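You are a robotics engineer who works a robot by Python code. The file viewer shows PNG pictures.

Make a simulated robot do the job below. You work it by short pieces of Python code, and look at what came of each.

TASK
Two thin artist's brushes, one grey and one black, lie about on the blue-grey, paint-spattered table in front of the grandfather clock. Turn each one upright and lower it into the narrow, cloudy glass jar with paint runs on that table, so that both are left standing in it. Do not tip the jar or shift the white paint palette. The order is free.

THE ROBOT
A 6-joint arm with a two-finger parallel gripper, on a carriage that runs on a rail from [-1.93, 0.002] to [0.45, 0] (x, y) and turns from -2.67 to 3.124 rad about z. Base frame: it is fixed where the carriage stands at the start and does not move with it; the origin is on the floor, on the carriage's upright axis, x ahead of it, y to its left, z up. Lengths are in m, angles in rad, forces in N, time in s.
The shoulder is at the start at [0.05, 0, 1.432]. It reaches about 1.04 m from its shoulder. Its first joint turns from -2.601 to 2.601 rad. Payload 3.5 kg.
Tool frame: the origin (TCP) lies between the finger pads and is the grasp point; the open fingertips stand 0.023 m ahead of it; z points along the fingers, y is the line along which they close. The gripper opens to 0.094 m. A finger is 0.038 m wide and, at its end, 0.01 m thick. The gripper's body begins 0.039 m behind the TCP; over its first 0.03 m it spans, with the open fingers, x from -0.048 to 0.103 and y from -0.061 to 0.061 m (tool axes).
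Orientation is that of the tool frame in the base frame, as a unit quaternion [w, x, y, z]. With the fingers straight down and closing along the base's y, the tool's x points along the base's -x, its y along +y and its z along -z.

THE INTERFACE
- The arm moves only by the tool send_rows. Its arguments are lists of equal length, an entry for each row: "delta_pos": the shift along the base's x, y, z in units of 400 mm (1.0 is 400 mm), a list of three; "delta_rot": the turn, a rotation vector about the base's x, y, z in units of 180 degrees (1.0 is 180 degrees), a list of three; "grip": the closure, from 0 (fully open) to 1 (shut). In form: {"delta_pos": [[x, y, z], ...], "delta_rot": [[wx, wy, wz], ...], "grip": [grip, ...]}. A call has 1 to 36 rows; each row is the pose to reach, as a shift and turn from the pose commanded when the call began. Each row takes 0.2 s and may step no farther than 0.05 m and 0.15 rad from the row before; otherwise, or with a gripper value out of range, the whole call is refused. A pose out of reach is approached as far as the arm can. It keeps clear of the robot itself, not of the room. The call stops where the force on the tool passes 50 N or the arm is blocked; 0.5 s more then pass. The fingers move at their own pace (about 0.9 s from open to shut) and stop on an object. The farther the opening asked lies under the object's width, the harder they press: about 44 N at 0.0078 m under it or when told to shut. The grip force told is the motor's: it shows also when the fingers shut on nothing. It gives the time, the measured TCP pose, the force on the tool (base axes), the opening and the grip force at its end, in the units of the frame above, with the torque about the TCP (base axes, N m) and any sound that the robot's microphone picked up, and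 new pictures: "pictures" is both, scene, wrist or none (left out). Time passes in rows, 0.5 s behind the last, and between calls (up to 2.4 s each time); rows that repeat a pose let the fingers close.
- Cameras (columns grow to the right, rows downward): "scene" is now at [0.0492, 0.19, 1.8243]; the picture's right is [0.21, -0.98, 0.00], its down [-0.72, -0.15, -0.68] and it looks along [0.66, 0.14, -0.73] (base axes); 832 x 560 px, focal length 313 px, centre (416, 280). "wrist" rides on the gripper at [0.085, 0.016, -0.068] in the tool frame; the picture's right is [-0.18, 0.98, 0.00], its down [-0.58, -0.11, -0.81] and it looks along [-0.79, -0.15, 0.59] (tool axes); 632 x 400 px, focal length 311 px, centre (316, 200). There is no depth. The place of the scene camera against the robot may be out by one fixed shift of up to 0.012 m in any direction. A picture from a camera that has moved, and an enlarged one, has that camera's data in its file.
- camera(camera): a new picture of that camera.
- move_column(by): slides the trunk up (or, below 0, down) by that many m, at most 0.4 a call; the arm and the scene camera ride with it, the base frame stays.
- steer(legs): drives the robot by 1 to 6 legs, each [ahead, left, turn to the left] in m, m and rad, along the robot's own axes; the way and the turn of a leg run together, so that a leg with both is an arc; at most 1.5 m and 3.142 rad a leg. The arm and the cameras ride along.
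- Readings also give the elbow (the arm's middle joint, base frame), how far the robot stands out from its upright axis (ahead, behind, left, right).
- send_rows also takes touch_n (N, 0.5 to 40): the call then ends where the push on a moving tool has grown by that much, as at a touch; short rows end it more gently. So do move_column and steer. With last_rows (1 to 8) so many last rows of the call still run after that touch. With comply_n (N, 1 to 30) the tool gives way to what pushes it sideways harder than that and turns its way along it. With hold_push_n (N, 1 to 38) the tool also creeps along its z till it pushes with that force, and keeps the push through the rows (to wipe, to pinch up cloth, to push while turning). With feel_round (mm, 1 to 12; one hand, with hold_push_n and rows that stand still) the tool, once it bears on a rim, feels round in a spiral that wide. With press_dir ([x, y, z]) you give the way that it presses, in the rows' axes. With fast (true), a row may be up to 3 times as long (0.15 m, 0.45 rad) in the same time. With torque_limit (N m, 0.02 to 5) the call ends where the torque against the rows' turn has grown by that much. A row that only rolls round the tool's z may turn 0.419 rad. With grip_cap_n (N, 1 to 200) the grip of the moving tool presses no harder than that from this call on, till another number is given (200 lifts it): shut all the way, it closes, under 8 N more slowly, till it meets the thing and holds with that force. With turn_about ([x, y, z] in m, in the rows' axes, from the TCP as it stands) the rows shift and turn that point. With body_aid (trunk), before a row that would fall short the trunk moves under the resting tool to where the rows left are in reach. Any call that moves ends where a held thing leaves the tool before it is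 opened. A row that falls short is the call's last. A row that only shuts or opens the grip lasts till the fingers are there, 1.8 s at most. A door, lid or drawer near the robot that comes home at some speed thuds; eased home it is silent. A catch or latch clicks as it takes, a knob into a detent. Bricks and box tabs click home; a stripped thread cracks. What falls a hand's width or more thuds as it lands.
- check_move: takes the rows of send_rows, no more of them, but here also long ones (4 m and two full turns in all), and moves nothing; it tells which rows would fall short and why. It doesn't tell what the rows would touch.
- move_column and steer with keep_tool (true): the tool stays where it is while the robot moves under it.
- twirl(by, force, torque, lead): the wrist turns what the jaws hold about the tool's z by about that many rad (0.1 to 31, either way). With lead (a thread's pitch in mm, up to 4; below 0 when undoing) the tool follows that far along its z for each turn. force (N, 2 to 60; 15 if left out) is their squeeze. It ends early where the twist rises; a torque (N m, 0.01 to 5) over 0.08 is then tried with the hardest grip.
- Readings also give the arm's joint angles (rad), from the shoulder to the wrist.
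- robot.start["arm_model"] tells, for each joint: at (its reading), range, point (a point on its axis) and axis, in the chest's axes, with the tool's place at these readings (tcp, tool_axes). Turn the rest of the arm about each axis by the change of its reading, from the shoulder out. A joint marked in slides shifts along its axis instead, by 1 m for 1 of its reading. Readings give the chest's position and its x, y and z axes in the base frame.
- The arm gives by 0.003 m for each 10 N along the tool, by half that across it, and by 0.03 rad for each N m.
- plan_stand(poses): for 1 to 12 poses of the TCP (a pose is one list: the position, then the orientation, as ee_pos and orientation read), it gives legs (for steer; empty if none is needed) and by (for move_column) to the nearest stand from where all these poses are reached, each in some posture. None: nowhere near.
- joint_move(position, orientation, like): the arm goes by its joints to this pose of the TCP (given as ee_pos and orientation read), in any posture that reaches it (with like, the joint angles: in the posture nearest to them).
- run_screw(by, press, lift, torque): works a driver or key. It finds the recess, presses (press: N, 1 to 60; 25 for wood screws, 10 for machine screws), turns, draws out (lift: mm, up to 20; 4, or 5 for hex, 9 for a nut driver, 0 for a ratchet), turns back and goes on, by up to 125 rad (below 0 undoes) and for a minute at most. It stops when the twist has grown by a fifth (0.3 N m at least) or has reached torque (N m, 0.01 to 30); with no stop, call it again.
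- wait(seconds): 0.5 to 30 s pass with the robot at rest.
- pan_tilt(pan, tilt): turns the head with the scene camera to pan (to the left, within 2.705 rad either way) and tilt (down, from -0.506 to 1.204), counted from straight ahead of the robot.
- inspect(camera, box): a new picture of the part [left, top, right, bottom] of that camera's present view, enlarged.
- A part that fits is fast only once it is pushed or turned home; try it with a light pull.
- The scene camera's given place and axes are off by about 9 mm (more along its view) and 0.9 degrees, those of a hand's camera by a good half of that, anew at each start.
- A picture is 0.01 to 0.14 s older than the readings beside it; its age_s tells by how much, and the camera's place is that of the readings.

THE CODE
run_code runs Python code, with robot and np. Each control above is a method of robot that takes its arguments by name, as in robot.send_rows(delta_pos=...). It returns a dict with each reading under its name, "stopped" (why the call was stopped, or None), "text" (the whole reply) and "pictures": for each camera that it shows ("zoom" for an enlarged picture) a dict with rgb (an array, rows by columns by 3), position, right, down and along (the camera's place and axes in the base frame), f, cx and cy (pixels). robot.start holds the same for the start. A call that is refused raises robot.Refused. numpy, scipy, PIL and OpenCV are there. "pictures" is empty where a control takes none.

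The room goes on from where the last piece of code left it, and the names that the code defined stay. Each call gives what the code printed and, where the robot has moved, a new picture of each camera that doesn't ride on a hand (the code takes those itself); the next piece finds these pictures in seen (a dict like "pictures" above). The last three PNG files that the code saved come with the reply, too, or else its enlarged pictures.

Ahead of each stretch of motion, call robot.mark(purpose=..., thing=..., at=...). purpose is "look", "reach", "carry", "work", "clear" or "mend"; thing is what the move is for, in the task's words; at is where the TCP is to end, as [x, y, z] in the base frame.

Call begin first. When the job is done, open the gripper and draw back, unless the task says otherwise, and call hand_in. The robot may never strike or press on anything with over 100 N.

Request:
begin()

```text
The code runs in /workdir/runs/start0.
t: 0.0
ee_pos: [0.2112, 0.4272, 1.2605]
orientation: [0.001, -0.001, 1.0, -0.001]
ft_force: [0.7, 0.1, -0.3]
ft_torque: [-0.01, -0.02, 0.01]
opening: 0.0939
grip_force: 0.2
joint angles: [-1.211, 0.0, 0.028, 0.028, 0.0, -1.571, 1.211]
elbow: [0.1726, 0.3343, 1.4327]
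trunk travel left (down, up): [-0.957, 0.013]
robot x, y, heading: [-0.0018, -0.0011, -0.0]
stands out: [0.66, 2.14, 0.488, 0.219]
chest position: [-0.0015, -0.0003, 1.432]
chest axes: [[1.0, 0.0, 0.0], [0.0, 1.0, 0.0], [0.0, 0.0, 1.0]]
head pan, tilt: [0.208, 0.824]
at 0 s; pictures: scene
```

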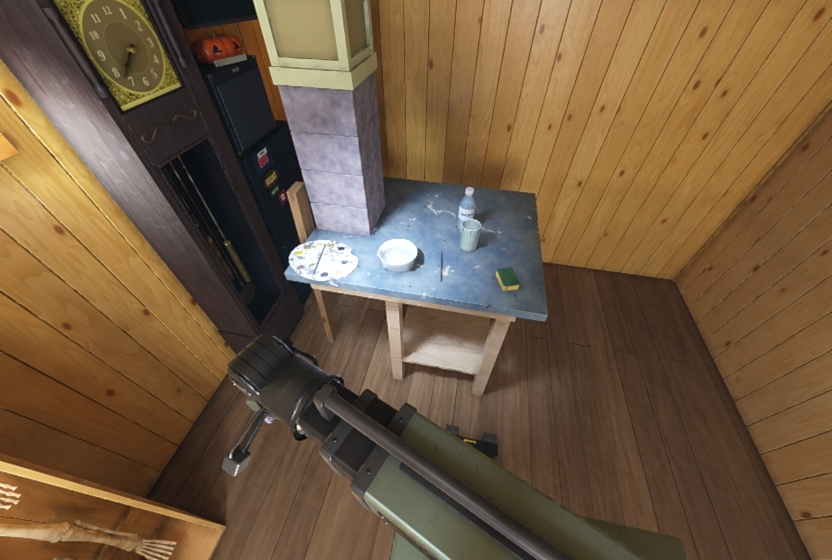

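```python
import json
print({k:(v if k not in('pictures','text') else None) for k,v in robot.start.items()})
p=robot.start['pictures']['scene']
print({k:v for k,v in p.items() if k!='rgb'})
z1=robot.inspect(camera='scene',box=[270,160,570,340])
z2=robot.inspect(camera='scene',box=[280,225,380,295])
z3=robot.inspect(camera='scene',box=[410,180,530,300])
print(z3['text'])
```

```text
{'stopped': None, 'text': None, 't': 0.0, 'ee_pos': [0.2112, 0.4272, 1.2605], 'orientation': [0.001, -0.001, 1.0, -0.001], 'ft_force': [0.7, 0.1, -0.3], 'ft_torque': [-0.01, -0.02, 0.01], 'opening': 0.0939, 'grip_force': 0.2, 'joint angles': [-1.211, 0.0, 0.028, 0.028, 0.0, -1.571, 1.211], 'elbow': [0.1726, 0.3343, 1.4327], 'trunk travel left (down, up)': [-0.957, 0.013], 'robot x, y, heading': [-0.0018, -0.0011, -0.0], 'stands out': [0.66, 2.14, 0.488, 0.219], 'chest position': [-0.0015, -0.0003, 1.432], 'chest axes': [[1.0, 0.0, 0.0], [0.0, 1.0, 0.0], [0.0, 0.0, 1.0]], 'head pan, tilt': [0.208, 0.824], 'pictures': None, 'arm_model': {'at': [-1.21108, 0.0, 0.02827, 0.02827, 0.0, -1.5708, 1.21108], 'range': [[-2.56563, 2.56563], [0.0, 0.0], [0.0, 0.24435], [0.0, 0.24435], [-2.86234, 2.86234], [-2.00713, 2.00713], [-3.00197, 3.00197]], 'point': [[0.05, 0.0, -0.11], [0.05, 0.0, 0.0], [0.1585, 0.2885, 0.0], [0.1755, 0.3337, 0.0], [0.1755, 0.3337, 0.0], [0.2107, 0.4273, 0.0], [0.2107, 0.4272, -0.065]], 'axis': [[0.0, 0.0, -1.0], [0.0, 0.0, 0.0], [0.352, 0.936, 0.0], [0.352, 0.936, 0.0], [0.352, 0.936, 0.0], [0.936, -0.352, 0.0], [0.0, -0.0001, -1.0]], 'slides': [False, False, True, True, False, False, False], 'tcp': [0.2107, 0.4272, -0.172], 'tool_axes': [[-1.0, -0.0001, 0.0], [0.0, 1.0, -0.0001], [0.0, -0.0001, -1.0]]}}
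{'position': array([0.0492, 0.19  , 1.8243]), 'right': array([ 0.207 , -0.9783,  0.    ]), 'down': array([-0.7182, -0.152 , -0.679 ]), 'along': array([ 0.6643,  0.1406, -0.7341]), 'f': 313.3, 'cx': 416.0, 'cy': 280.0, 'age_s': 0.025}
4.67 times; it has an f, cx and cy of its own
at 0 s; pictures: 002_zoom.png, 003_zoom.png, 004_zoom.png
```

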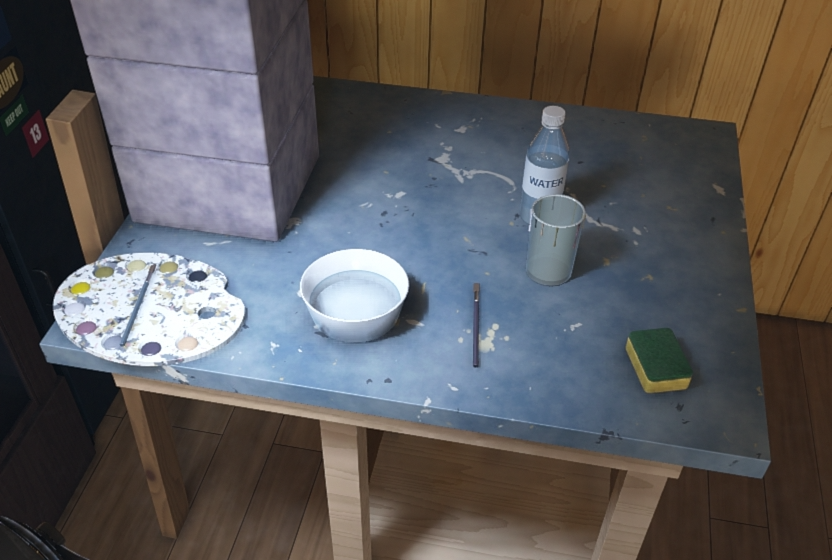

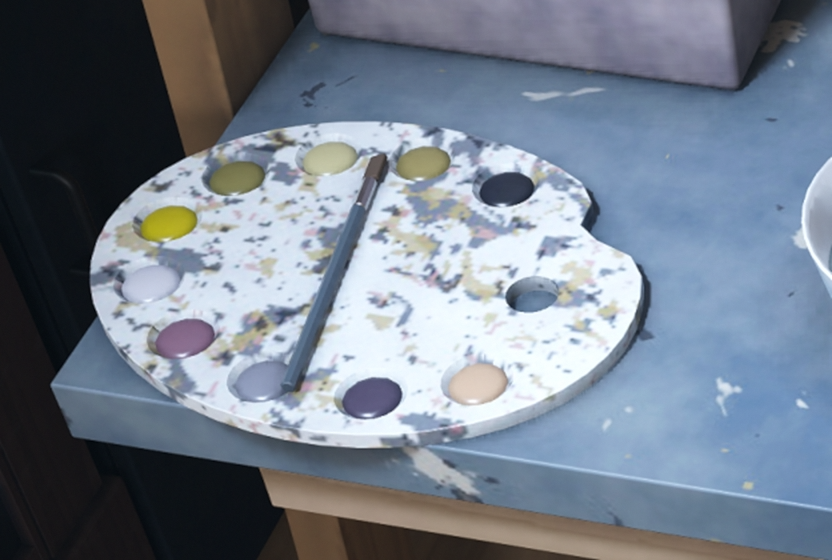

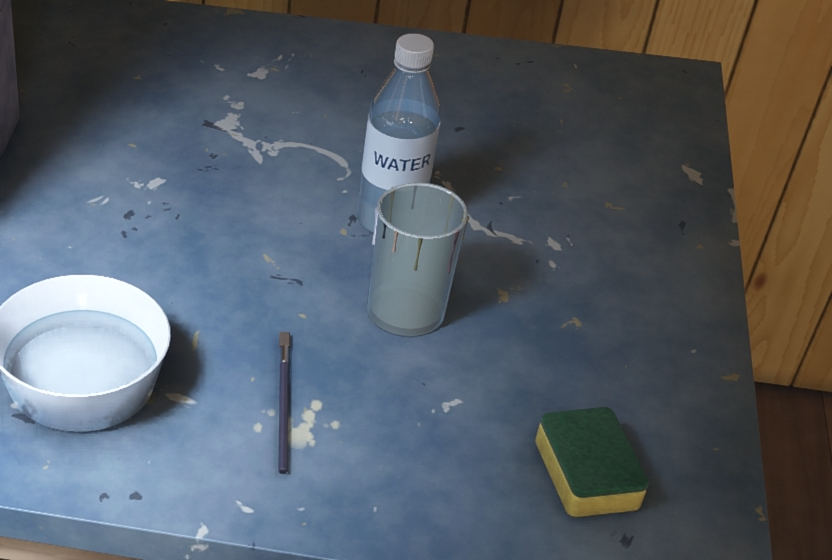

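```python
from scipy.spatial.transform import Rotation as Rot
from PIL import Image
import cv2
def ray(p,u,v):
    d=p['along']+p['right']*(u-p['cx'])/p['f']+p['down']*(v-p['cy'])/p['f']
    return np.array(p['position']),d/np.linalg.norm(d)
def onz(p,u,v,z):
    o,d=ray(p,u,v); return o+d*(z-o[2])/d[2]
def proj(p,X):
    r=np.array(X)-p['position']; a=r@p['along']
    return np.array([p['cx']+p['f']*(r@p['right'])/a,p['cy']+p['f']*(r@p['down'])/a])
def tri(obs):
    A=np.zeros((3,3));b=np.zeros(3)
    for p,u,v in obs:
        o,d=ray(p,u,v);M=np.eye(3)-np.outer(d,d);A+=M;b+=M@o
    X=np.linalg.solve(A,b)
    return X,[np.linalg.norm(np.cross(X-ray(*o)[0],ray(*o)[1])) for o in obs]
np.set_printoptions(precision=4,suppress=True)
S0=p
Z1,Z2,Z3=[z['pictures']['zoom'] for z in(z1,z2,z3)]
print('legs',onz(S0,398,380,0),onz(S0,477,395,0),onz(S0,331,342,0))
for h in(0.7,0.75,0.8,0.85,0.9):
    print(h,'corners',onz(Z1,41,345,h),onz(Z1,770,461,h),onz(Z1,737,123,h))
    print('   black',onz(Z3,284,472,h),onz(Z3,286,333,h),'grey',onz(Z2,289,388,h+.015),onz(Z2,380,155,h+.015),'jar',onz(Z3,406,310,h))
w=robot.camera(camera='wrist')
Image.fromarray(w['pictures']['wrist']['rgb']).save('w0.png')
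z4=robot.inspect(camera='scene',box=[370,280,560,410])
Image.fromarray(z4['pictures']['zoom']['rgb']).save('z4.png')
z5=robot.inspect(camera='scene',box=[200,320,440,490])
Image.fromarray(z5['pictures']['zoom']['rgb']).save('z5.png')
```

```text
legs [0.8611 0.4745 0.    ] [ 0.8673 -0.006   0.    ] [1.0281 0.9797 0.    ]
0.7 corners [0.9748 1.0545 0.7   ] [ 0.9792 -0.209   0.7   ] [ 1.9876 -0.2037  0.7   ]
   black [1.0852 0.2812 0.7   ] [1.2994 0.3119 0.7   ] grey [0.9919 0.9017 0.715 ] [1.208  0.9339 0.715 ] jar [1.3677 0.1814 0.7   ]
0.75 corners [0.9336 1.0161 0.75  ] [ 0.9378 -0.1912  0.75  ] [ 1.9014 -0.1862  0.75  ]
   black [1.0391 0.2771 0.75  ] [1.2438 0.3065 0.75  ] grey [0.9494 0.8696 0.765 ] [1.1557 0.9004 0.765 ] jar [1.3091 0.1818 0.75  ]
0.8 corners [0.8925 0.9776 0.8   ] [ 0.8965 -0.1735  0.8   ] [ 1.8152 -0.1687  0.8   ]
   black [0.993  0.2731 0.8   ] [1.1882 0.301  0.8   ] grey [0.9069 0.8375 0.815 ] [1.1035 0.8669 0.815 ] jar [1.2505 0.1822 0.8   ]
0.85 corners [0.8513 0.9392 0.85  ] [ 0.8551 -0.1557  0.85  ] [ 1.729  -0.1512  0.85  ]
   black [0.9469 0.269  0.85  ] [1.1326 0.2956 0.85  ] grey [0.8644 0.8054 0.865 ] [1.0513 0.8333 0.865 ] jar [1.1918 0.1825 0.85  ]
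0.9 corners [0.8101 0.9007 0.9   ] [ 0.8137 -0.138   0.9   ] [ 1.6428 -0.1337  0.9   ]
   black [0.9009 0.265  0.9   ] [1.077  0.2902 0.9   ] grey [0.8219 0.7734 0.915 ] [0.9991 0.7998 0.915 ] jar [1.1332 0.1829 0.9   ]
at 0 s; pictures: w0.png, z4.png, z5.png
```

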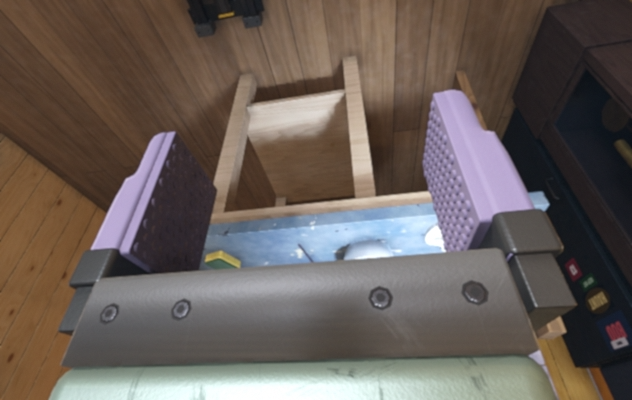

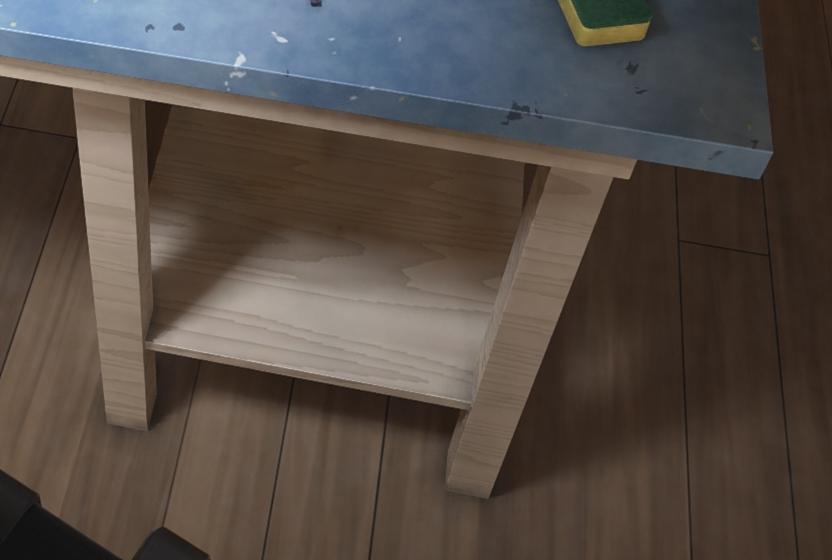

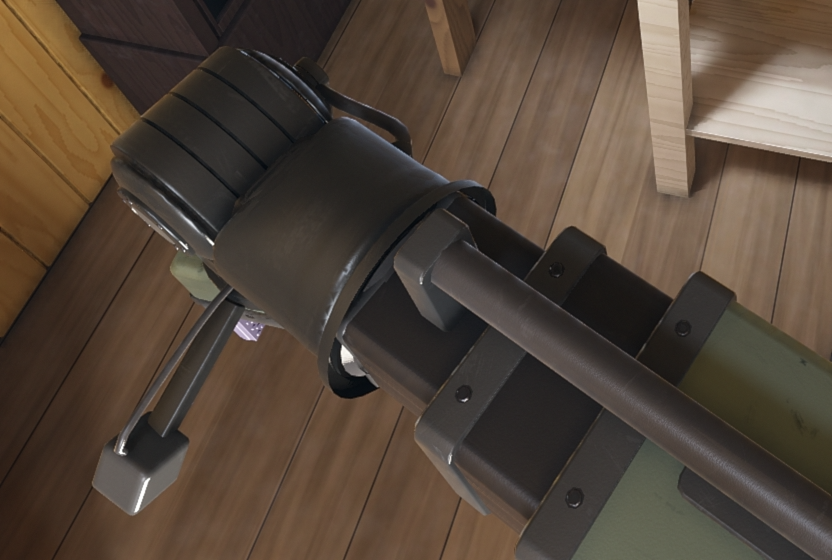

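```python
W0=w['pictures']['wrist']
zz=robot.inspect(camera='wrist',box=[190,180,400,290]); WZ0=zz['pictures']['zoom']
zz=robot.inspect(camera='wrist',box=[480,160,600,240]); WZ1=zz['pictures']['zoom']
print(WZ0['rgb'].shape)
print({k:v for k,v in W0.items() if k!='rgb'})
```

```text
(400, 632, 3)
{'position': array([0.1258, 0.4421, 1.3291]), 'right': array([ 0.1827,  0.9832, -0.0007]), 'down': array([ 0.5816, -0.1075,  0.8063]), 'along': array([ 0.7926, -0.1477, -0.5915]), 'f': 310.9, 'cx': 316.0, 'cy': 200.0, 'age_s': 0.035}
at 0 s; pictures: 008_zoom.png, 009_zoom.png
```

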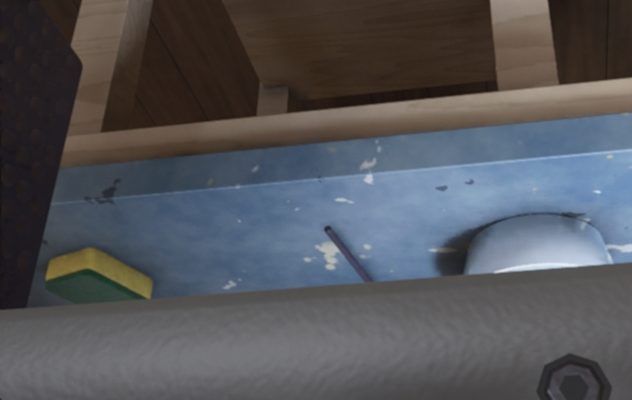

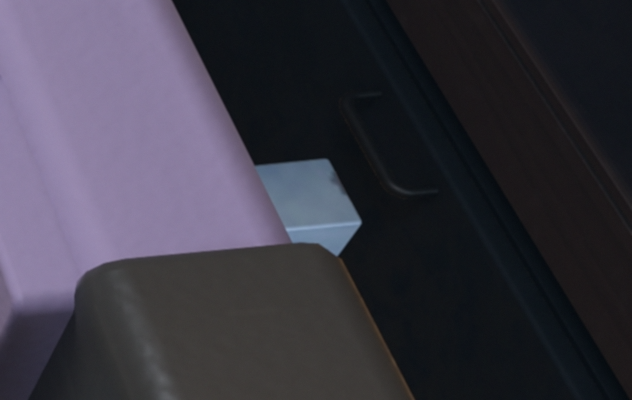

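```python
print('corner',tri([(Z2,52,384),(WZ1,361,222)]))
print('black end',tri([(Z3,284,470),(WZ0,328,229)]))
print('spot',tri([(Z3,245,507),(WZ0,344,201)]))
print('spot',tri([(Z3,451,405),(WZ0,231,285)]))
print('spot',tri([(Z3,135,496),(WZ0,441,188)]))
print('spot',tri([(Z3,258,427),(WZ0,367,247)]))
```

```text
corner (array([0.7966, 0.875 , 0.9173]), [np.float64(0.012338310143465904), np.float64(0.012338310143466293)])
black end (array([0.8794, 0.2588, 0.9197]), [np.float64(0.006255200874462433), np.float64(0.006255200874462561)])
spot (array([0.8329, 0.2839, 0.9187]), [np.float64(0.006161939242486787), np.float64(0.006161939242486865)])
spot (array([0.9931, 0.1276, 0.913 ]), [np.float64(0.005950325922804757), np.float64(0.00595032592280476)])
spot (array([0.823 , 0.3728, 0.9214]), [np.float64(0.0075696850872034645), np.float64(0.00756968508720349)])
spot (array([0.9252, 0.2875, 0.9184]), [np.float64(0.007296956435328593), np.float64(0.0072969564353285036)])
at 0 s; pictures: none, as the robot has not moved
```

```python
def quat(R):
    q=Rot.from_matrix(R).as_quat(); return [q[3],q[0],q[1],q[2]]
def Rof(q): return Rot.from_quat([q[1],q[2],q[3],q[0]]).as_matrix()
def Rtool(psi,pitch=0):
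    # fingers down, tool x along heading psi; pitch lifts the fingers towards heading psi
    R0=np.array([[1,0,0],[0,-1,0],[0,0,-1.]])
    return Rot.from_euler('z',psi).as_matrix()@Rot.from_euler('y',-pitch).as_matrix()@R0
h=0.915
print('pillar',onz(Z1,132,220,h),onz(Z1,277,240,h),onz(Z1,318,153,h))
print('bowl',onz(Z1,355,315,h),'bottle',onz(Z3,395,215,h),'jar',onz(Z3,406,310,h))
poses=[[1.01,0.28,0.94]+quat(Rtool(0.15)),[0.934,0.782,0.95]+quat(Rtool(0.15)),[1.10,0.19,1.06]+quat(Rtool(-0.2,np.pi/2)),[1.10,0.19,1.2]+quat(Rtool(-0.2,np.pi/2))]
print(robot.plan_stand(poses=poses)['text'])
print(robot.plan_stand(poses=[poses[0]]+poses[2:])['text'])
```

```text
pillar [1.098  0.8812 0.915 ] [1.098  0.6265 0.915 ] [1.3535 0.6292 0.915 ]
bowl [0.953  0.4579 0.915 ] bottle [1.2583 0.2079 0.915 ] jar [1.1156 0.183  0.915 ]
legs: None
by: None
legs: None
by: None
at 0 s; pictures: scene
```

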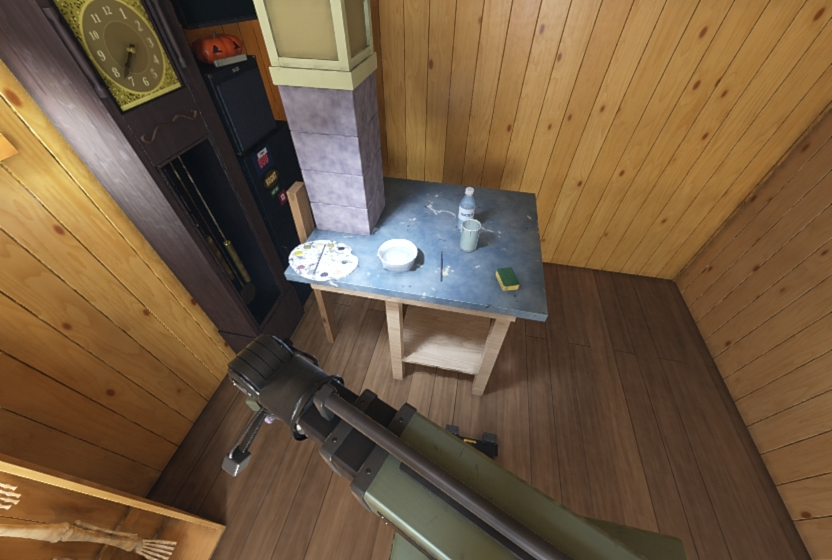

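```python
for P in poses: print(robot.plan_stand(poses=[P])['text'].replace('\n',' '))
for dz in(-0.02,-0.05,-0.1,-0.2,-0.32):
    print(dz,robot.check_move(delta_pos=[[0,0,dz/0.4]],delta_rot=[[0,0,0]],grip=[0])['text'])
```

```text
legs: None by: None
legs: None by: None
legs: None by: None
legs: None by: None
-0.02 would fall short: row 1 (row 1: the arm can't take that pose from this posture; short by 0.02 m and 0.0 rad; no clear posture reaches the last pose from here; with body_aid the robot looks for a place from which the rows are in reach)
-0.05 would fall short: row 1 (row 1: the arm can't take that pose from this posture; short by 0.049 m and 0.0 rad; the last pose is in reach with the trunk moved by -0.05 m; with body_aid the robot looks for a place from which the rows are in reach)
-0.1 would fall short: row 1 (row 1: the arm can't take that pose from this posture; short by 0.099 m and 0.0 rad; the last pose is in reach with the trunk moved by -0.1 m; with body_aid the robot looks for a place from which the rows are in reach)
-0.2 would fall short: row 1 (row 1: the arm can't take that pose from this posture; short by 0.199 m and 0.0 rad; the last pose is in reach with the trunk moved by -0.2 m; with body_aid the robot looks for a place from which the rows are in reach)
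-0.32 would fall short: row 1 (row 1: the arm can't take that pose from this posture; short by 0.319 m and 0.0 rad; no clear posture reaches the last pose from here; with body_aid the robot looks for a place from which the rows are in reach)
at 0 s; pictures: scene
```

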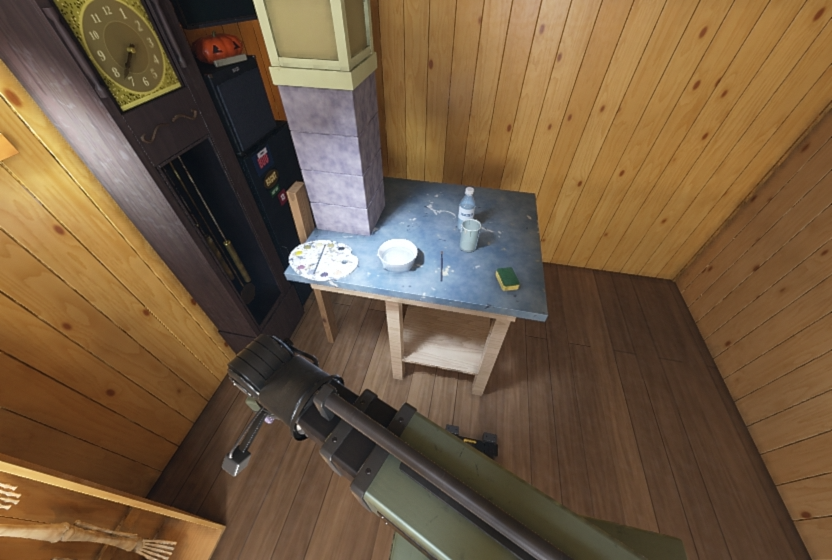

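```python
for P in [[1.01,0.28,1.2605]+quat(Rtool(0.15)),[1.01,0.28,0.9605]+quat(Rtool(0.15)),[0.934,0.782,1.2605]+quat(Rtool(0.15)),[0.90,0.775,1.2605]+quat(Rtool(0.15)),[1.10,0.19,1.432]+quat(Rtool(-0.2,np.pi/2)),[1.10,0.19,1.232]+quat(Rtool(-0.2,np.pi/2))]:
    print(np.array(P),robot.plan_stand(poses=[P])['text'].replace('\n',' '))
def Rz(a): return Rot.from_euler('z',a).as_matrix()
def Rx(a): return Rot.from_euler('x',a).as_matrix()
def Ry(a): return Rot.from_euler('y',a).as_matrix()
L=0.172
Rbase=np.array([[0,0,1],[0,1,0],[-1,0,0.]]) # q5=q6=q7=0: z along the arm, x down
def fkR(a,q5,q6,q7): return Rz(a)@Rx(q5)@Ry(-q6)@Rx(q7)@Rbase
print(fkR(1.211,0,-np.pi/2,1.211))
def wrap(a): return (a+np.pi)%(2*np.pi)-np.pi
def ik(P,R,st):
    sh=np.array([st[0]+0.05*np.cos(st[2]),st[1]+0.05*np.sin(st[2])])
    W=np.array(P)-L*R[:,2]
    d=W[:2]-sh; a=np.arctan2(d[1],d[0]); r=np.linalg.norm(d)
    M=Rz(-a)@R@Rbase.T
    e=Rot.from_matrix(M).as_euler('XYX')
    return dict(q1=round(-(a-st[2]),3),r=round(r,4),zw=round(W[2],4),q5=round(e[0],3),q6=round(-e[1],3),q7=round(e[2],3))
print(ik(robot.start['ee_pos'],Rof(robot.start['orientation']),[0,0,0]))
for P in poses: print({k:float(v) for k,v in ik(P[:3],Rof(P[3:]),[0.45,0,0]).items()})
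```

```text
[1.01   0.28   1.2605 0.     0.9972 0.0749 0.    ] legs: [[0.376, -0.0004, 0.0]] by: 0.0
[1.01   0.28   0.9605 0.     0.9972 0.0749 0.    ] legs: [[0.376, -0.0004, 0.0]] by: -0.3
[0.934  0.782  1.2605 0.     0.9972 0.0749 0.    ] legs: None by: None
[0.9    0.775  1.2605 0.     0.9972 0.0749 0.    ] legs: None by: None
[ 1.1     0.19    1.432   0.0706  0.7036 -0.0706  0.7036] legs: [[0.226, -0.0002, 0.0]] by: 0.0
[ 1.1     0.19    1.232   0.0706  0.7036 -0.0706  0.7036] legs: [[0.226, -0.0002, 0.0]] by: -0.2
[[-1.  0.  0.]
 [-0.  1.  0.]
 [-0.  0. -1.]]
{'q1': np.float64(-1.211), 'r': np.float64(0.4568), 'zw': np.float64(1.4325), 'q5': np.float64(-0.003), 'q6': np.float64(-1.572), 'q7': np.float64(1.209)}
{'q1': -0.502, 'r': 0.5818, 'zw': 1.112, 'q5': 0.0, 'q6': -1.571, 'q7': -2.79}
{'q1': -1.064, 'r': 0.8944, 'zw': 1.122, 'q5': 0.0, 'q6': -1.571, 'q7': -2.227}
{'q1': -0.479, 'r': 0.4862, 'zw': 1.06, 'q5': -1.571, 'q6': -0.679, 'q7': -1.571}
{'q1': -0.479, 'r': 0.4862, 'zw': 1.2, 'q5': -1.571, 'q6': -0.679, 'q7': -1.571}
at 0 s; pictures: scene
```

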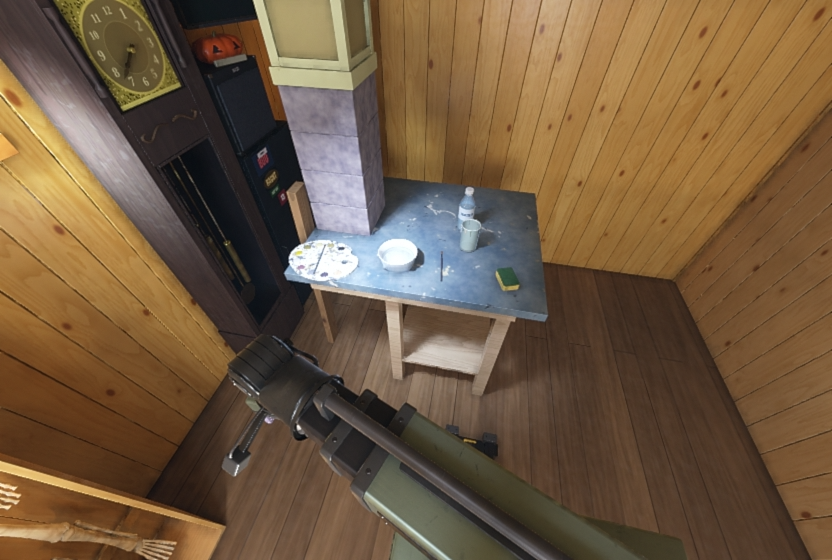

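```python
robot.mark(purpose='reach',thing='black brush',at=[1.01,0.28,0.94])
r=robot.steer(legs=[[0.45,0,0]])
print(r['text'])
S1=r['pictures']['scene']
```

```text
t: 3.0
ee_pos: [0.6572, 0.4255, 1.2599]
orientation: [0.0, 0.002, 1.0, 0.0]
ft_force: [1.0, 0.4, 0.4]
ft_torque: [-0.01, -0.01, -0.01]
opening: 0.0939
grip_force: 0.1
joint angles: [-1.211, 0.0, 0.028, 0.028, 0.0, -1.571, 1.211]
elbow: [0.6201, 0.3316, 1.4333]
trunk travel left (down, up): [-0.957, 0.013]
robot x, y, heading: [0.4435, -0.0025, -0.005]
stands out: [0.259, 2.584, 0.488, 0.219]
chest position: [0.4447, -0.001, 1.4329]
chest axes: [[1.0, -0.0031, -0.0001], [0.0031, 1.0, 0.0], [0.0001, 0.0, 1.0]]
head pan, tilt: [0.208, 0.824]
at 3 s; pictures: scene
```

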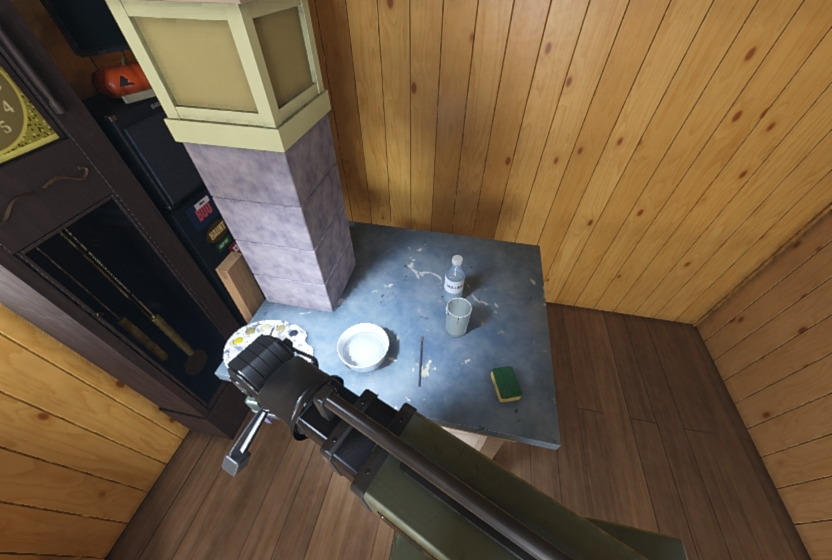

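```python
def zoom(cam,box,name=None):
    z=robot.inspect(camera=cam,box=[int(b) for b in box])['pictures']['zoom']
    if name: Image.fromarray(z['rgb']).save(name)
    return z
A1=zoom('scene',[375,325,475,395],'a1.png')
A2=zoom('scene',[415,285,505,345],'a2.png')
W1=robot.camera(camera='wrist')['pictures']['wrist']; Image.fromarray(W1['rgb']).save('w1.png')
print(S1['position'],S1['along'])
```

```text
[0.4943 0.1891 1.8243] [ 0.6647  0.1385 -0.7342]
at 3 s; pictures: a1.png, a2.png, w1.png
```

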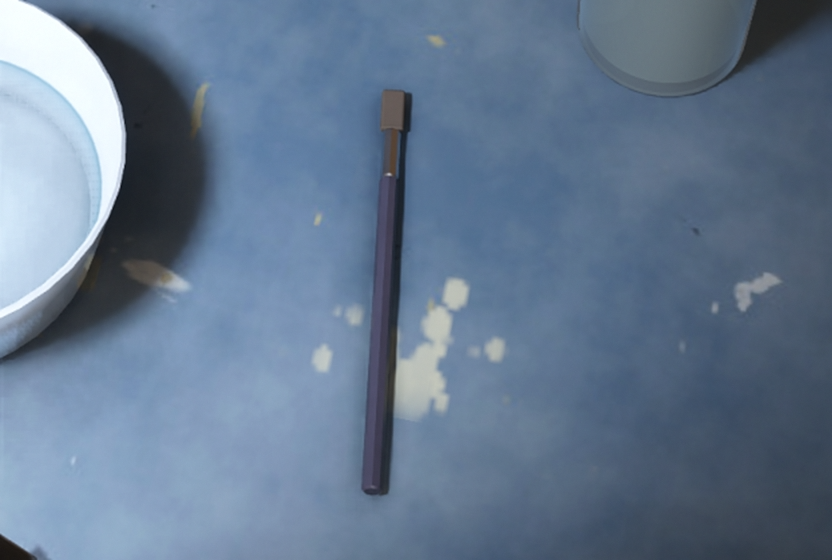

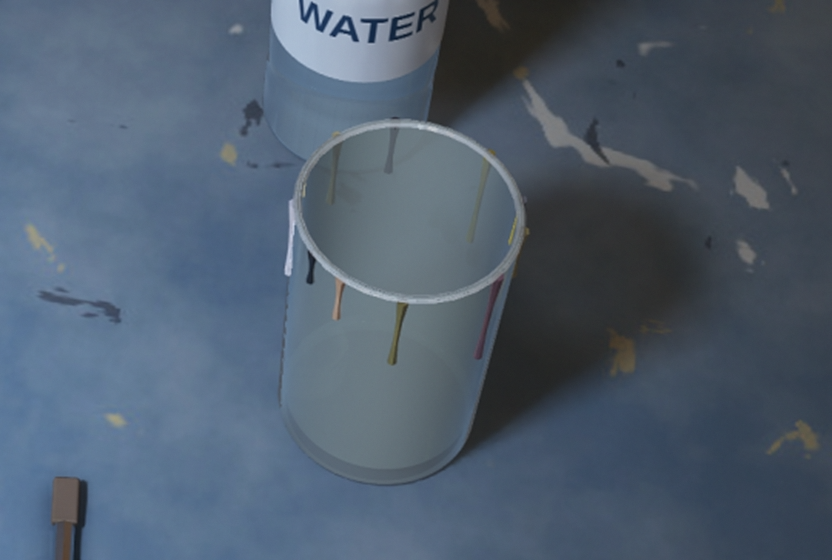

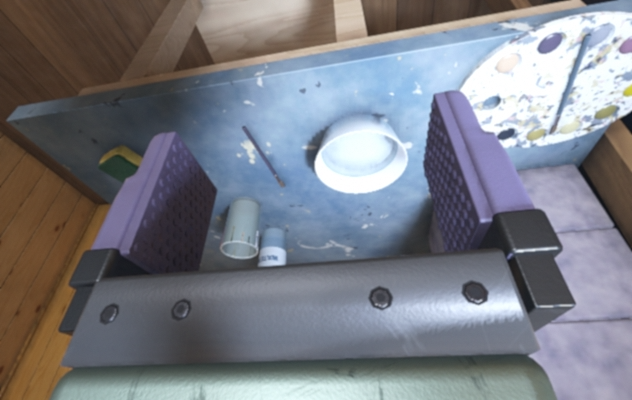

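```python
B1=zoom('wrist',[205,115,330,195],'b1.png')
B2=zoom('wrist',[190,190,310,266],'b2.png')
B3=zoom('wrist',[442,20,632,140],'b3.png')
```

```text
at 3 s; pictures: b1.png, b2.png, b3.png
```

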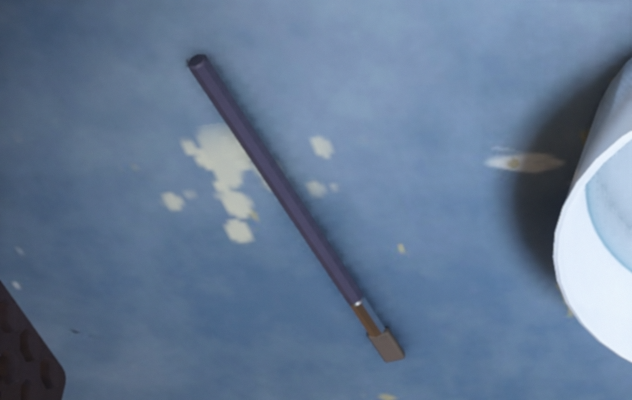

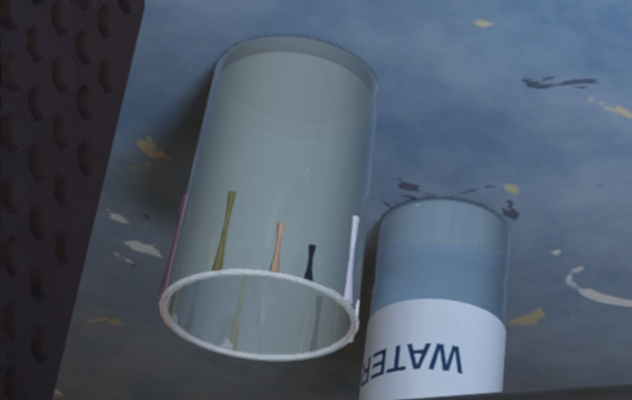

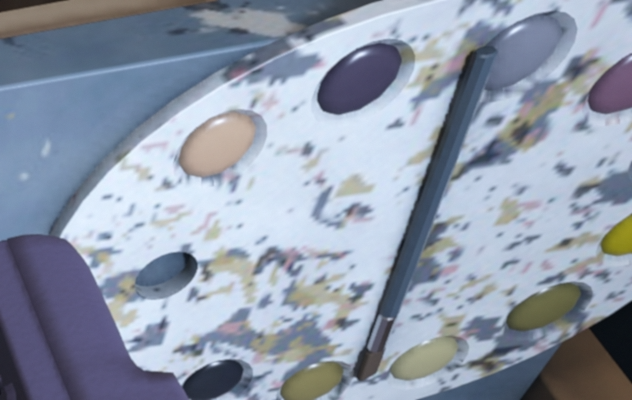

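```python
from scipy.optimize import least_squares
for P_ in(S0,Z1,Z2,Z3,S1,A1,A2): P_['cam']=0
for P_ in(W0,WZ0,WZ1,W1,B1,B2,B3): P_['cam']=1
def zoom(cam,box,name=None):
    z=robot.inspect(camera=cam,box=[int(b) for b in box])['pictures']['zoom']; z['cam']=int(cam=='wrist')
    if name: Image.fromarray(z['rgb']).save(name)
    return z
def shot(cam,name=None):
    z=robot.camera(camera=cam)['pictures'][cam]; z['cam']=int(cam=='wrist')
    if name: Image.fromarray(z['rgb']).save(name)
    return z
OBS={'bk_end':[(Z3,284,471),(WZ0,328,229),(A1,372,490),(B1,197,61)],
'bk_fer':[(A1,389,175),(B1,358,303)],
'bk_tip':[(Z3,286,332),(A1,394,90),(B1,395,360)],
's1':[(Z3,258,427),(WZ0,367,247),(A1,322,358),(B1,321,147)],
's2':[(A1,495,349),(B1,173,201),(Z3,335,425),(WZ0,307,260)],
's3':[(A1,456,292),(B1,239,231),(Z3,316,405)],
's4':[(A1,318,219),(B1,401,248)],
's5':[(A1,436,41),(A2,116,420),(B2,483,23),(Z3,302,316)],
's6':[(A2,228,153),(B2,511,188)],
'd_olive':[(A2,392,363),(B2,232,193),(Z3,416,269)],
'd_or':[(A2,336,318),(B2,281,224)],
'd_bk':[(A2,310,282),(B2,312,246)],
'gr_end':[(Z2,289,387),(B3,484,52)],
'gr_fer':[(Z2,362,205),(B3,386,317)],
'gr_tip':[(Z2,381,155),(B3,363,378)],
'scorner':[(Z2,52,384),(WZ1,361,222)],
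'scornerR':[(Z1,770,461),(W1,7,120),(S1,560,444)],
'hole':[(Z2,531,294),(B3,166,276)],
'peach':[(Z2,477,383),(B3,217,143)],
'purple':[(Z2,372,397),(B3,360,78)]}
def corr(p,c=None):
    c=CAL if c is None else c
    c=c[6*p['cam']:6*p['cam']+6]
    M=np.array([p['right'],p['down'],p['along']]).T
    M2=M@Rot.from_rotvec(c[3:]).as_matrix()
    return dict(position=p['position']+M@c[:3],right=M2[:,0],down=M2[:,1],along=M2[:,2],f=p['f'],cx=p['cx'],cy=p['cy'])
def BA(verbose=True):
    global CAL,PTS,HT
    names=list(OBS)
    X0=np.concatenate([np.zeros(12),[0.915]]+[tri(OBS[n])[0] for n in names])
    def res(x):
        out=list(x[:3]/0.009)+list(x[3:6]/0.012)+list(x[6:9]/0.004)+list(x[9:12]/0.007)
        cache={}
        for i,n in enumerate(names):
            X=x[13+3*i:16+3*i]
            for p,u,v in OBS[n]:
                if id(p) not in cache: cache[id(p)]=corr(p,x[:12])
                q=cache[id(p)]; d=(X-q['position'])@q['along']
                sig=np.hypot(1.2,p['f']*np.hypot(0.0005/d,0.0012))
                out+=list((proj(q,X)-[u,v])/sig)
            if n[0]=='s': out.append((X[2]-x[12])/0.0003)
        return np.array(out)
    s=least_squares(res,X0,x_scale=0.01)
    CAL=s.x[:12];HT=s.x[12];PTS={n:s.x[13+3*i:16+3*i] for i,n in enumerate(names)}
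    sd=np.sqrt(np.diag(np.linalg.inv(s.jac.T@s.jac)))
    print('rms',np.sqrt(np.mean(s.fun**2)),'max',abs(s.fun).max(),'cal',CAL,'table',HT,sd[12])
    if verbose:
        for i,n in enumerate(names): print(n,PTS[n],sd[13+3*i:16+3*i])
BA()
def fitcircle(obs,x0,zfix=None):
    def res(x):
        z=x[2] if zfix is None else zfix
        return [np.linalg.norm(onz(corr(p),u,v,z)[:2]-x[:2])-x[3] for p,u,v in obs]
    s=least_squares(res,x0); return s.x,np.abs(s.fun).max()
RIM=[(A2,*a) for a in[(293,200),(400,119),(526,222),(420,304),(322,146),(490,152),(500,275),(330,275)]]+[(B2,*a) for a in [(160,305),(240,268),(359,322),(280,361),(190,341),(320,283)]]
print(fitcircle(RIM,[1.11,0.18,1.04,0.04]))
BASE=[(A2,*a) for a in[(281,412),(380,485),(455,455),(310,460)]]+[(B2,*a) for a in [(215,65),(280,35),(350,52),(378,88)]]
print(fitcircle(BASE,[1.11,0.18,0.915,0.04],HT))
```

```text
rms 0.2539357675583899 max 1.0621449876762235 cal [ 0.0078 -0.003   0.0069  0.0008  0.0083  0.0027  0.0009 -0.0006 -0.0019
 -0.0019  0.0035 -0.0019] table 0.8976638230759599 0.005219062268417973
bk_end [0.9091 0.2494 0.9011] [0.0041 0.0044 0.0054]
bk_fer [1.0434 0.2684 0.9032] [0.0047 0.0044 0.0059]
bk_tip [1.0846 0.2732 0.9025] [0.0048 0.0044 0.0059]
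s1 [0.9599 0.2788 0.8977] [0.004  0.0043 0.0052]
s2 [0.9771 0.2125 0.8977] [0.004  0.0044 0.0052]
s3 [0.9984 0.232  0.8977] [0.004  0.0044 0.0052]
s4 [1.02   0.2934 0.8977] [0.004  0.0043 0.0052]
s5 [1.1159 0.2606 0.8977] [0.0041 0.0044 0.0052]
s6 [1.2524 0.2372 0.8977] [0.0044 0.0045 0.0052]
d_olive [1.1039 0.1629 0.9804] [0.0046 0.0044 0.0056]
d_or [1.1084 0.1844 0.9947] [0.0047 0.0044 0.0056]
d_bk [1.1172 0.1952 1.0012] [0.0048 0.0043 0.0056]
gr_end [0.8375 0.7585 0.9107] [0.0073 0.0076 0.0098]
gr_fer [0.9718 0.7753 0.9125] [0.0151 0.0121 0.0154]
gr_tip [1.0192 0.7853 0.9069] [0.0181 0.0135 0.017 ]
scorner [0.8246 0.8853 0.8976] [0.0056 0.0064 0.0052]
scornerR [ 0.8228 -0.1538  0.8976] [0.0042 0.0055 0.0052]
hole [0.9393 0.6696 0.8968] [0.0262 0.0159 0.0299]
peach [0.8606 0.6669 0.9087] [0.0111 0.0085 0.0148]
purple [0.8419 0.7164 0.9075] [0.0084 0.0078 0.0114]
(array([1.1433, 0.1651, 1.0171, 0.041 ]), np.float64(0.0012754568247339976))
(array([1.1435, 0.1647, 0.9347, 0.0367]), np.float64(0.0008918260447985521))
at 3 s; pictures: none, as the robot has not moved
```

```python
ST=dict(psi=-np.pi-0.002,pitch=0.0,grip=0.0); last=r
def prof(n,ramp=3):
    v=np.minimum(np.minimum(np.arange(1,n+1),np.arange(n,0,-1)),ramp+1.0)
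    return np.cumsum(v)/v.sum()
def rows(xy,psi,pitch,grip=None,vmax=0.04,wmax=0.135,nmin=3,via=None,frot=None):
    # wrist centre stays level; the TCP ends over xy
    P0=np.array(last['ee_pos']);R0=Rtool(ST['psi'],ST['pitch']);R1=Rtool(psi,pitch)
    Wa=P0-L*R0[:,2]; Wb=np.r_[np.array(xy[:2])-L*R1[:2,2],Wa[2]]
    Wm=(Wa+Wb)/2 if via is None else np.r_[via,Wa[2]]
    grip=ST['grip'] if grip is None else grip
    for n in range(nmin,37):
        Ps=[P0];Rs=[R0];G=[]
        for s in prof(n):
            t=s if frot is None else frot(s)
            R=Rtool(ST['psi']+t*(psi-ST['psi']),ST['pitch']+t*(pitch-ST['pitch']))
            Ps.append((1-s)**2*Wa+2*s*(1-s)*Wm+s*s*Wb+L*R[:,2]);Rs.append(R);G.append(float(np.clip(ST['grip']+s*(grip-ST['grip']),0,1)))
        dp=np.linalg.norm(np.diff(Ps,axis=0),axis=1).max()
        dr=max(Rot.from_matrix(b@a.T).magnitude() for a,b in zip(Rs,Rs[1:]))
        if dp<=vmax and dr<=wmax: break
    a=dict(delta_pos=[((P-P0)/0.4).tolist() for P in Ps[1:]],delta_rot=[(Rot.from_matrix(R@R0.T).as_rotvec()/np.pi).tolist() for R in Rs[1:]],grip=G)
    return a,dict(psi=psi,pitch=pitch,grip=grip),Ps,Rs
def go(plan,**k):
    global last
    last=robot.send_rows(**plan[0],**k); ST.update(plan[1]); show(last); return last
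def col(by,**k):
    global last
    last=robot.move_column(by=float(by),**k); show(last); return last
def show(r):
    print(' | '.join(l for l in r['text'].split('\n') if not l.startswith(('elbow','stands','chest axes','head'))),'| STOPPED',r['stopped'])
def iks(plan,st=None,step=4):
    st=st or last['robot x, y, heading']
    idx=list(range(0,len(plan[2]),step))+[len(plan[2])-1]
    for i in idx: print(i,plan[2][i],{k:float(v) for k,v in ik(plan[2][i],plan[3][i],st).items()})
d=PTS['bk_tip']-PTS['bk_end']; psiB=np.arctan2(d[1],d[0]); GB=PTS['bk_end']+0.132*d/np.linalg.norm(d)
print(psiB,GB)
pl=rows(GB,psiB,0,grip=0.55,wmax=0.145)
iks(pl)
print(robot.check_move(**pl[0])['text'])
```

```text
0.13486412805168455 [1.0399 0.2671 0.9021]
0 [0.6572 0.4255 1.2599] {'q1': -1.211, 'r': 0.4585, 'zw': 1.4319, 'q5': 0.0, 'q6': -1.571, 'q7': 1.208}
4 [0.6988 0.4083 1.2599] {'q1': -1.113, 'r': 0.4595, 'zw': 1.4319, 'q5': 0.0, 'q6': -1.571, 'q7': 0.753}
8 [0.7653 0.3807 1.2599] {'q1': -0.959, 'r': 0.4701, 'zw': 1.4319, 'q5': 0.0, 'q6': -1.571, 'q7': 0.03}
12 [0.8319 0.3532 1.2599] {'q1': -0.816, 'r': 0.4911, 'zw': 1.4319, 'q5': -0.0, 'q6': -1.571, 'q7': -0.684}
16 [0.8984 0.3257 1.2599] {'q1': -0.686, 'r': 0.5214, 'zw': 1.4319, 'q5': 0.0, 'q6': -1.571, 'q7': -1.383}
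20 [0.965  0.2981 1.2599] {'q1': -0.573, 'r': 0.5593, 'zw': 1.4319, 'q5': 0.0, 'q6': -1.571, 'q7': -2.067}
24 [1.0274 0.2723 1.2599] {'q1': -0.481, 'r': 0.6006, 'zw': 1.4319, 'q5': 0.0, 'q6': -1.571, 'q7': -2.694}
26 [1.0399 0.2671 1.2599] {'q1': -0.464, 'r': 0.6094, 'zw': 1.4319, 'q5': 0.0, 'q6': -1.571, 'q7': -2.818}
would fall short: row 24, 25, 26 (row 24: joint 6 at its end (1 is at the shoulder); short by 0.001 m and 0.576 rad; another posture of the arm reaches the last pose; with body_aid the robot looks for a place from which the rows are in reach)
at 3 s; pictures: scene
```

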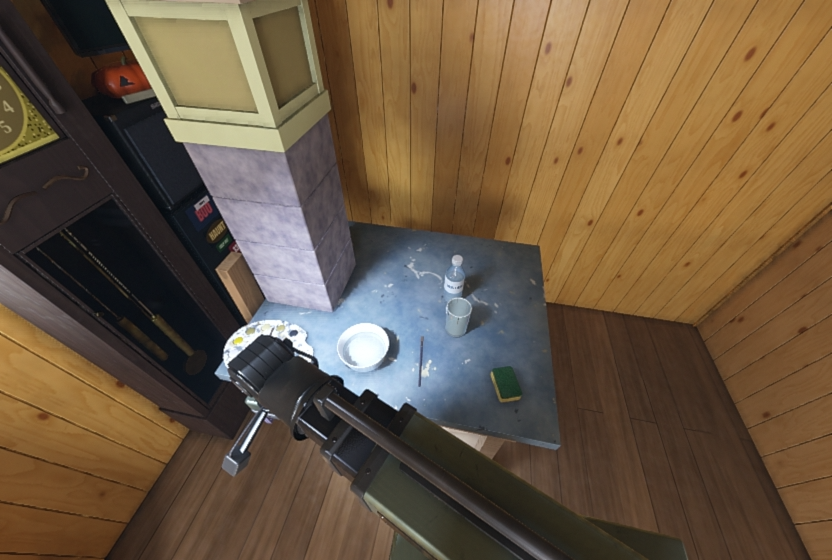

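```python
print(np.array(pl[0]['delta_rot'])[-5:])
def unwrap(pl):
    D=np.array(pl[0]['delta_rot'])
    for i in range(1,len(D)):
        n=np.linalg.norm(D[i])
        if n>0.5 and D[i]@D[i-1]<0: D[i]=D[i]/n*(n-2)
    pl[0]['delta_rot']=D.tolist(); return pl
pl=unwrap(pl)
print(np.array(pl[0]['delta_rot'])[-5:])
try: print(robot.check_move(**pl[0])['text'])
except robot.Refused as e: print('refused',e)
```

```text
[[ 0.      0.      0.9301]
 [ 0.      0.      0.9755]
 [-0.     -0.     -0.9905]
 [-0.     -0.     -0.9678]
 [-0.     -0.     -0.9564]]
[[0.     0.     0.9301]
 [0.     0.     0.9755]
 [0.     0.     1.0095]
 [0.     0.     1.0322]
 [0.     0.     1.0436]]
every row is in reach
at 3 s; pictures: scene
```

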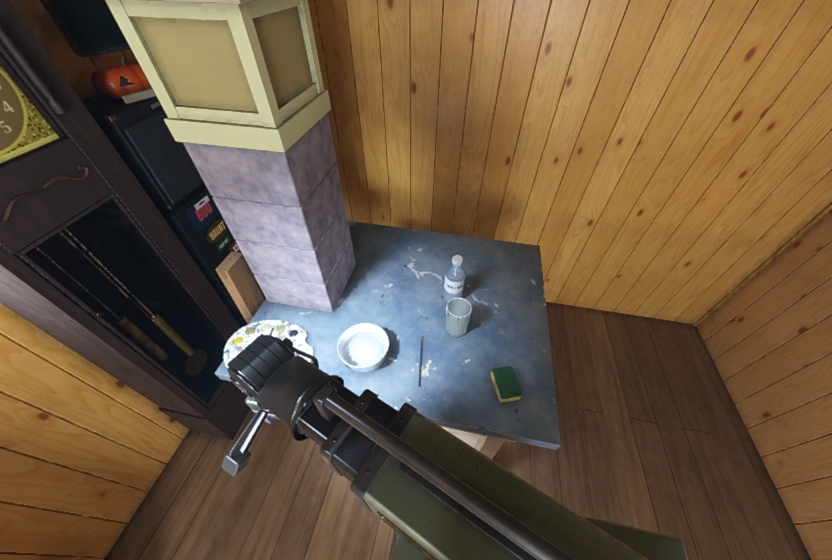

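```python
robot.mark(purpose='reach',thing='black brush',at=[float(GB[0]),float(GB[1]),0.923])
go(pl)
W2=shot('wrist','w2.png')
S2=shot('scene')
```

```text
t: 8.6 | ee_pos: [1.0404, 0.2663, 1.2602] | orientation: [0.0, 0.998, 0.065, 0.001] | ft_force: [0.1, -0.1, -0.3] | ft_torque: [0.01, 0.0, 0.03] | opening: 0.0439 | grip_force: 0.1 | joint angles: [-0.461, 0.0, 0.103, 0.103, -0.002, -1.567, -2.815] | joints allow a turn about the tool's z of: [5.76, -0.175] | trunk travel left (down, up): [-0.957, 0.013] | robot x, y, heading: [0.444, -0.0025, -0.005] | chest position: [0.4449, -0.001, 1.4329] | STOPPED None
at 9 s; pictures: scene, w2.png
```

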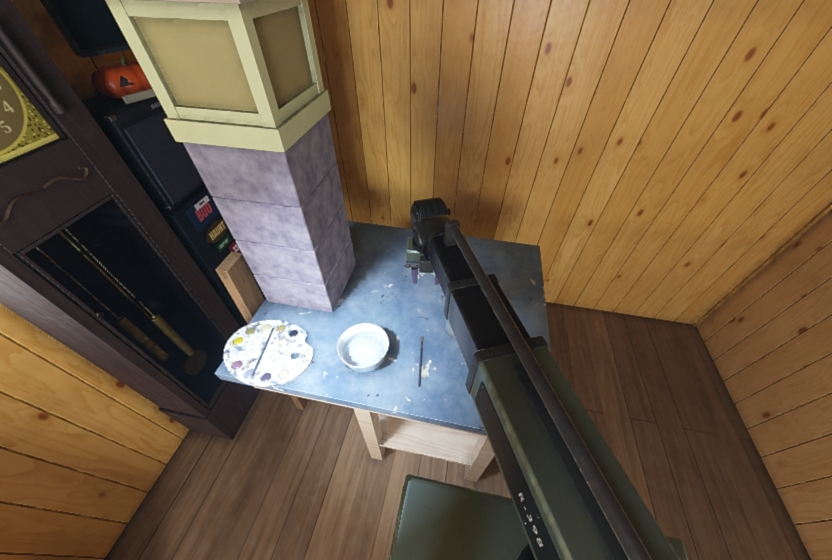

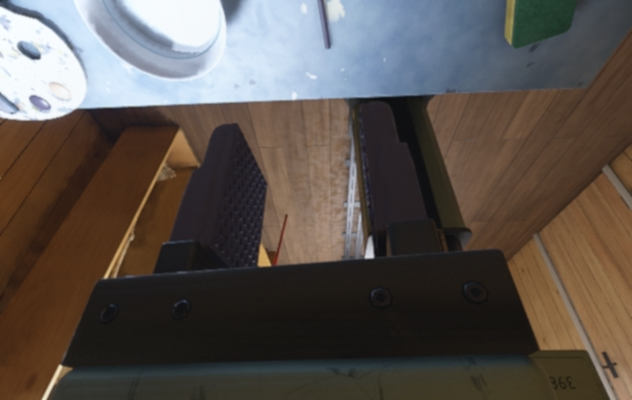

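```python
C1=zoom('scene',[212,315,322,390],'c1.png')
C2=zoom('wrist',[240,0,400,105],'c2.png')
C3=zoom('wrist',[0,25,160,125],'c3.png')
for n in ['s1','s2','bk_end']: print(n,proj(corr(C2),PTS[n]))
for n in ['hole','peach','purple','gr_end']: print(n,proj(corr(C3),PTS[n]),proj(corr(C1),PTS[n]))
```

```text
s1 [274.0851  13.5096]
s2 [479.0365 -57.9043]
bk_end [364.5392 167.0918]
hole [97.9575 45.5191] [633.286  289.4255]
peach [249.0157 264.1973] [545.7742 441.8721]
purple [165.3443 308.132 ] [414.2401 462.5259]
gr_end [ 70.3438 326.5105] [312.5642 449.7752]
at 9 s; pictures: c1.png, c2.png, c3.png
```

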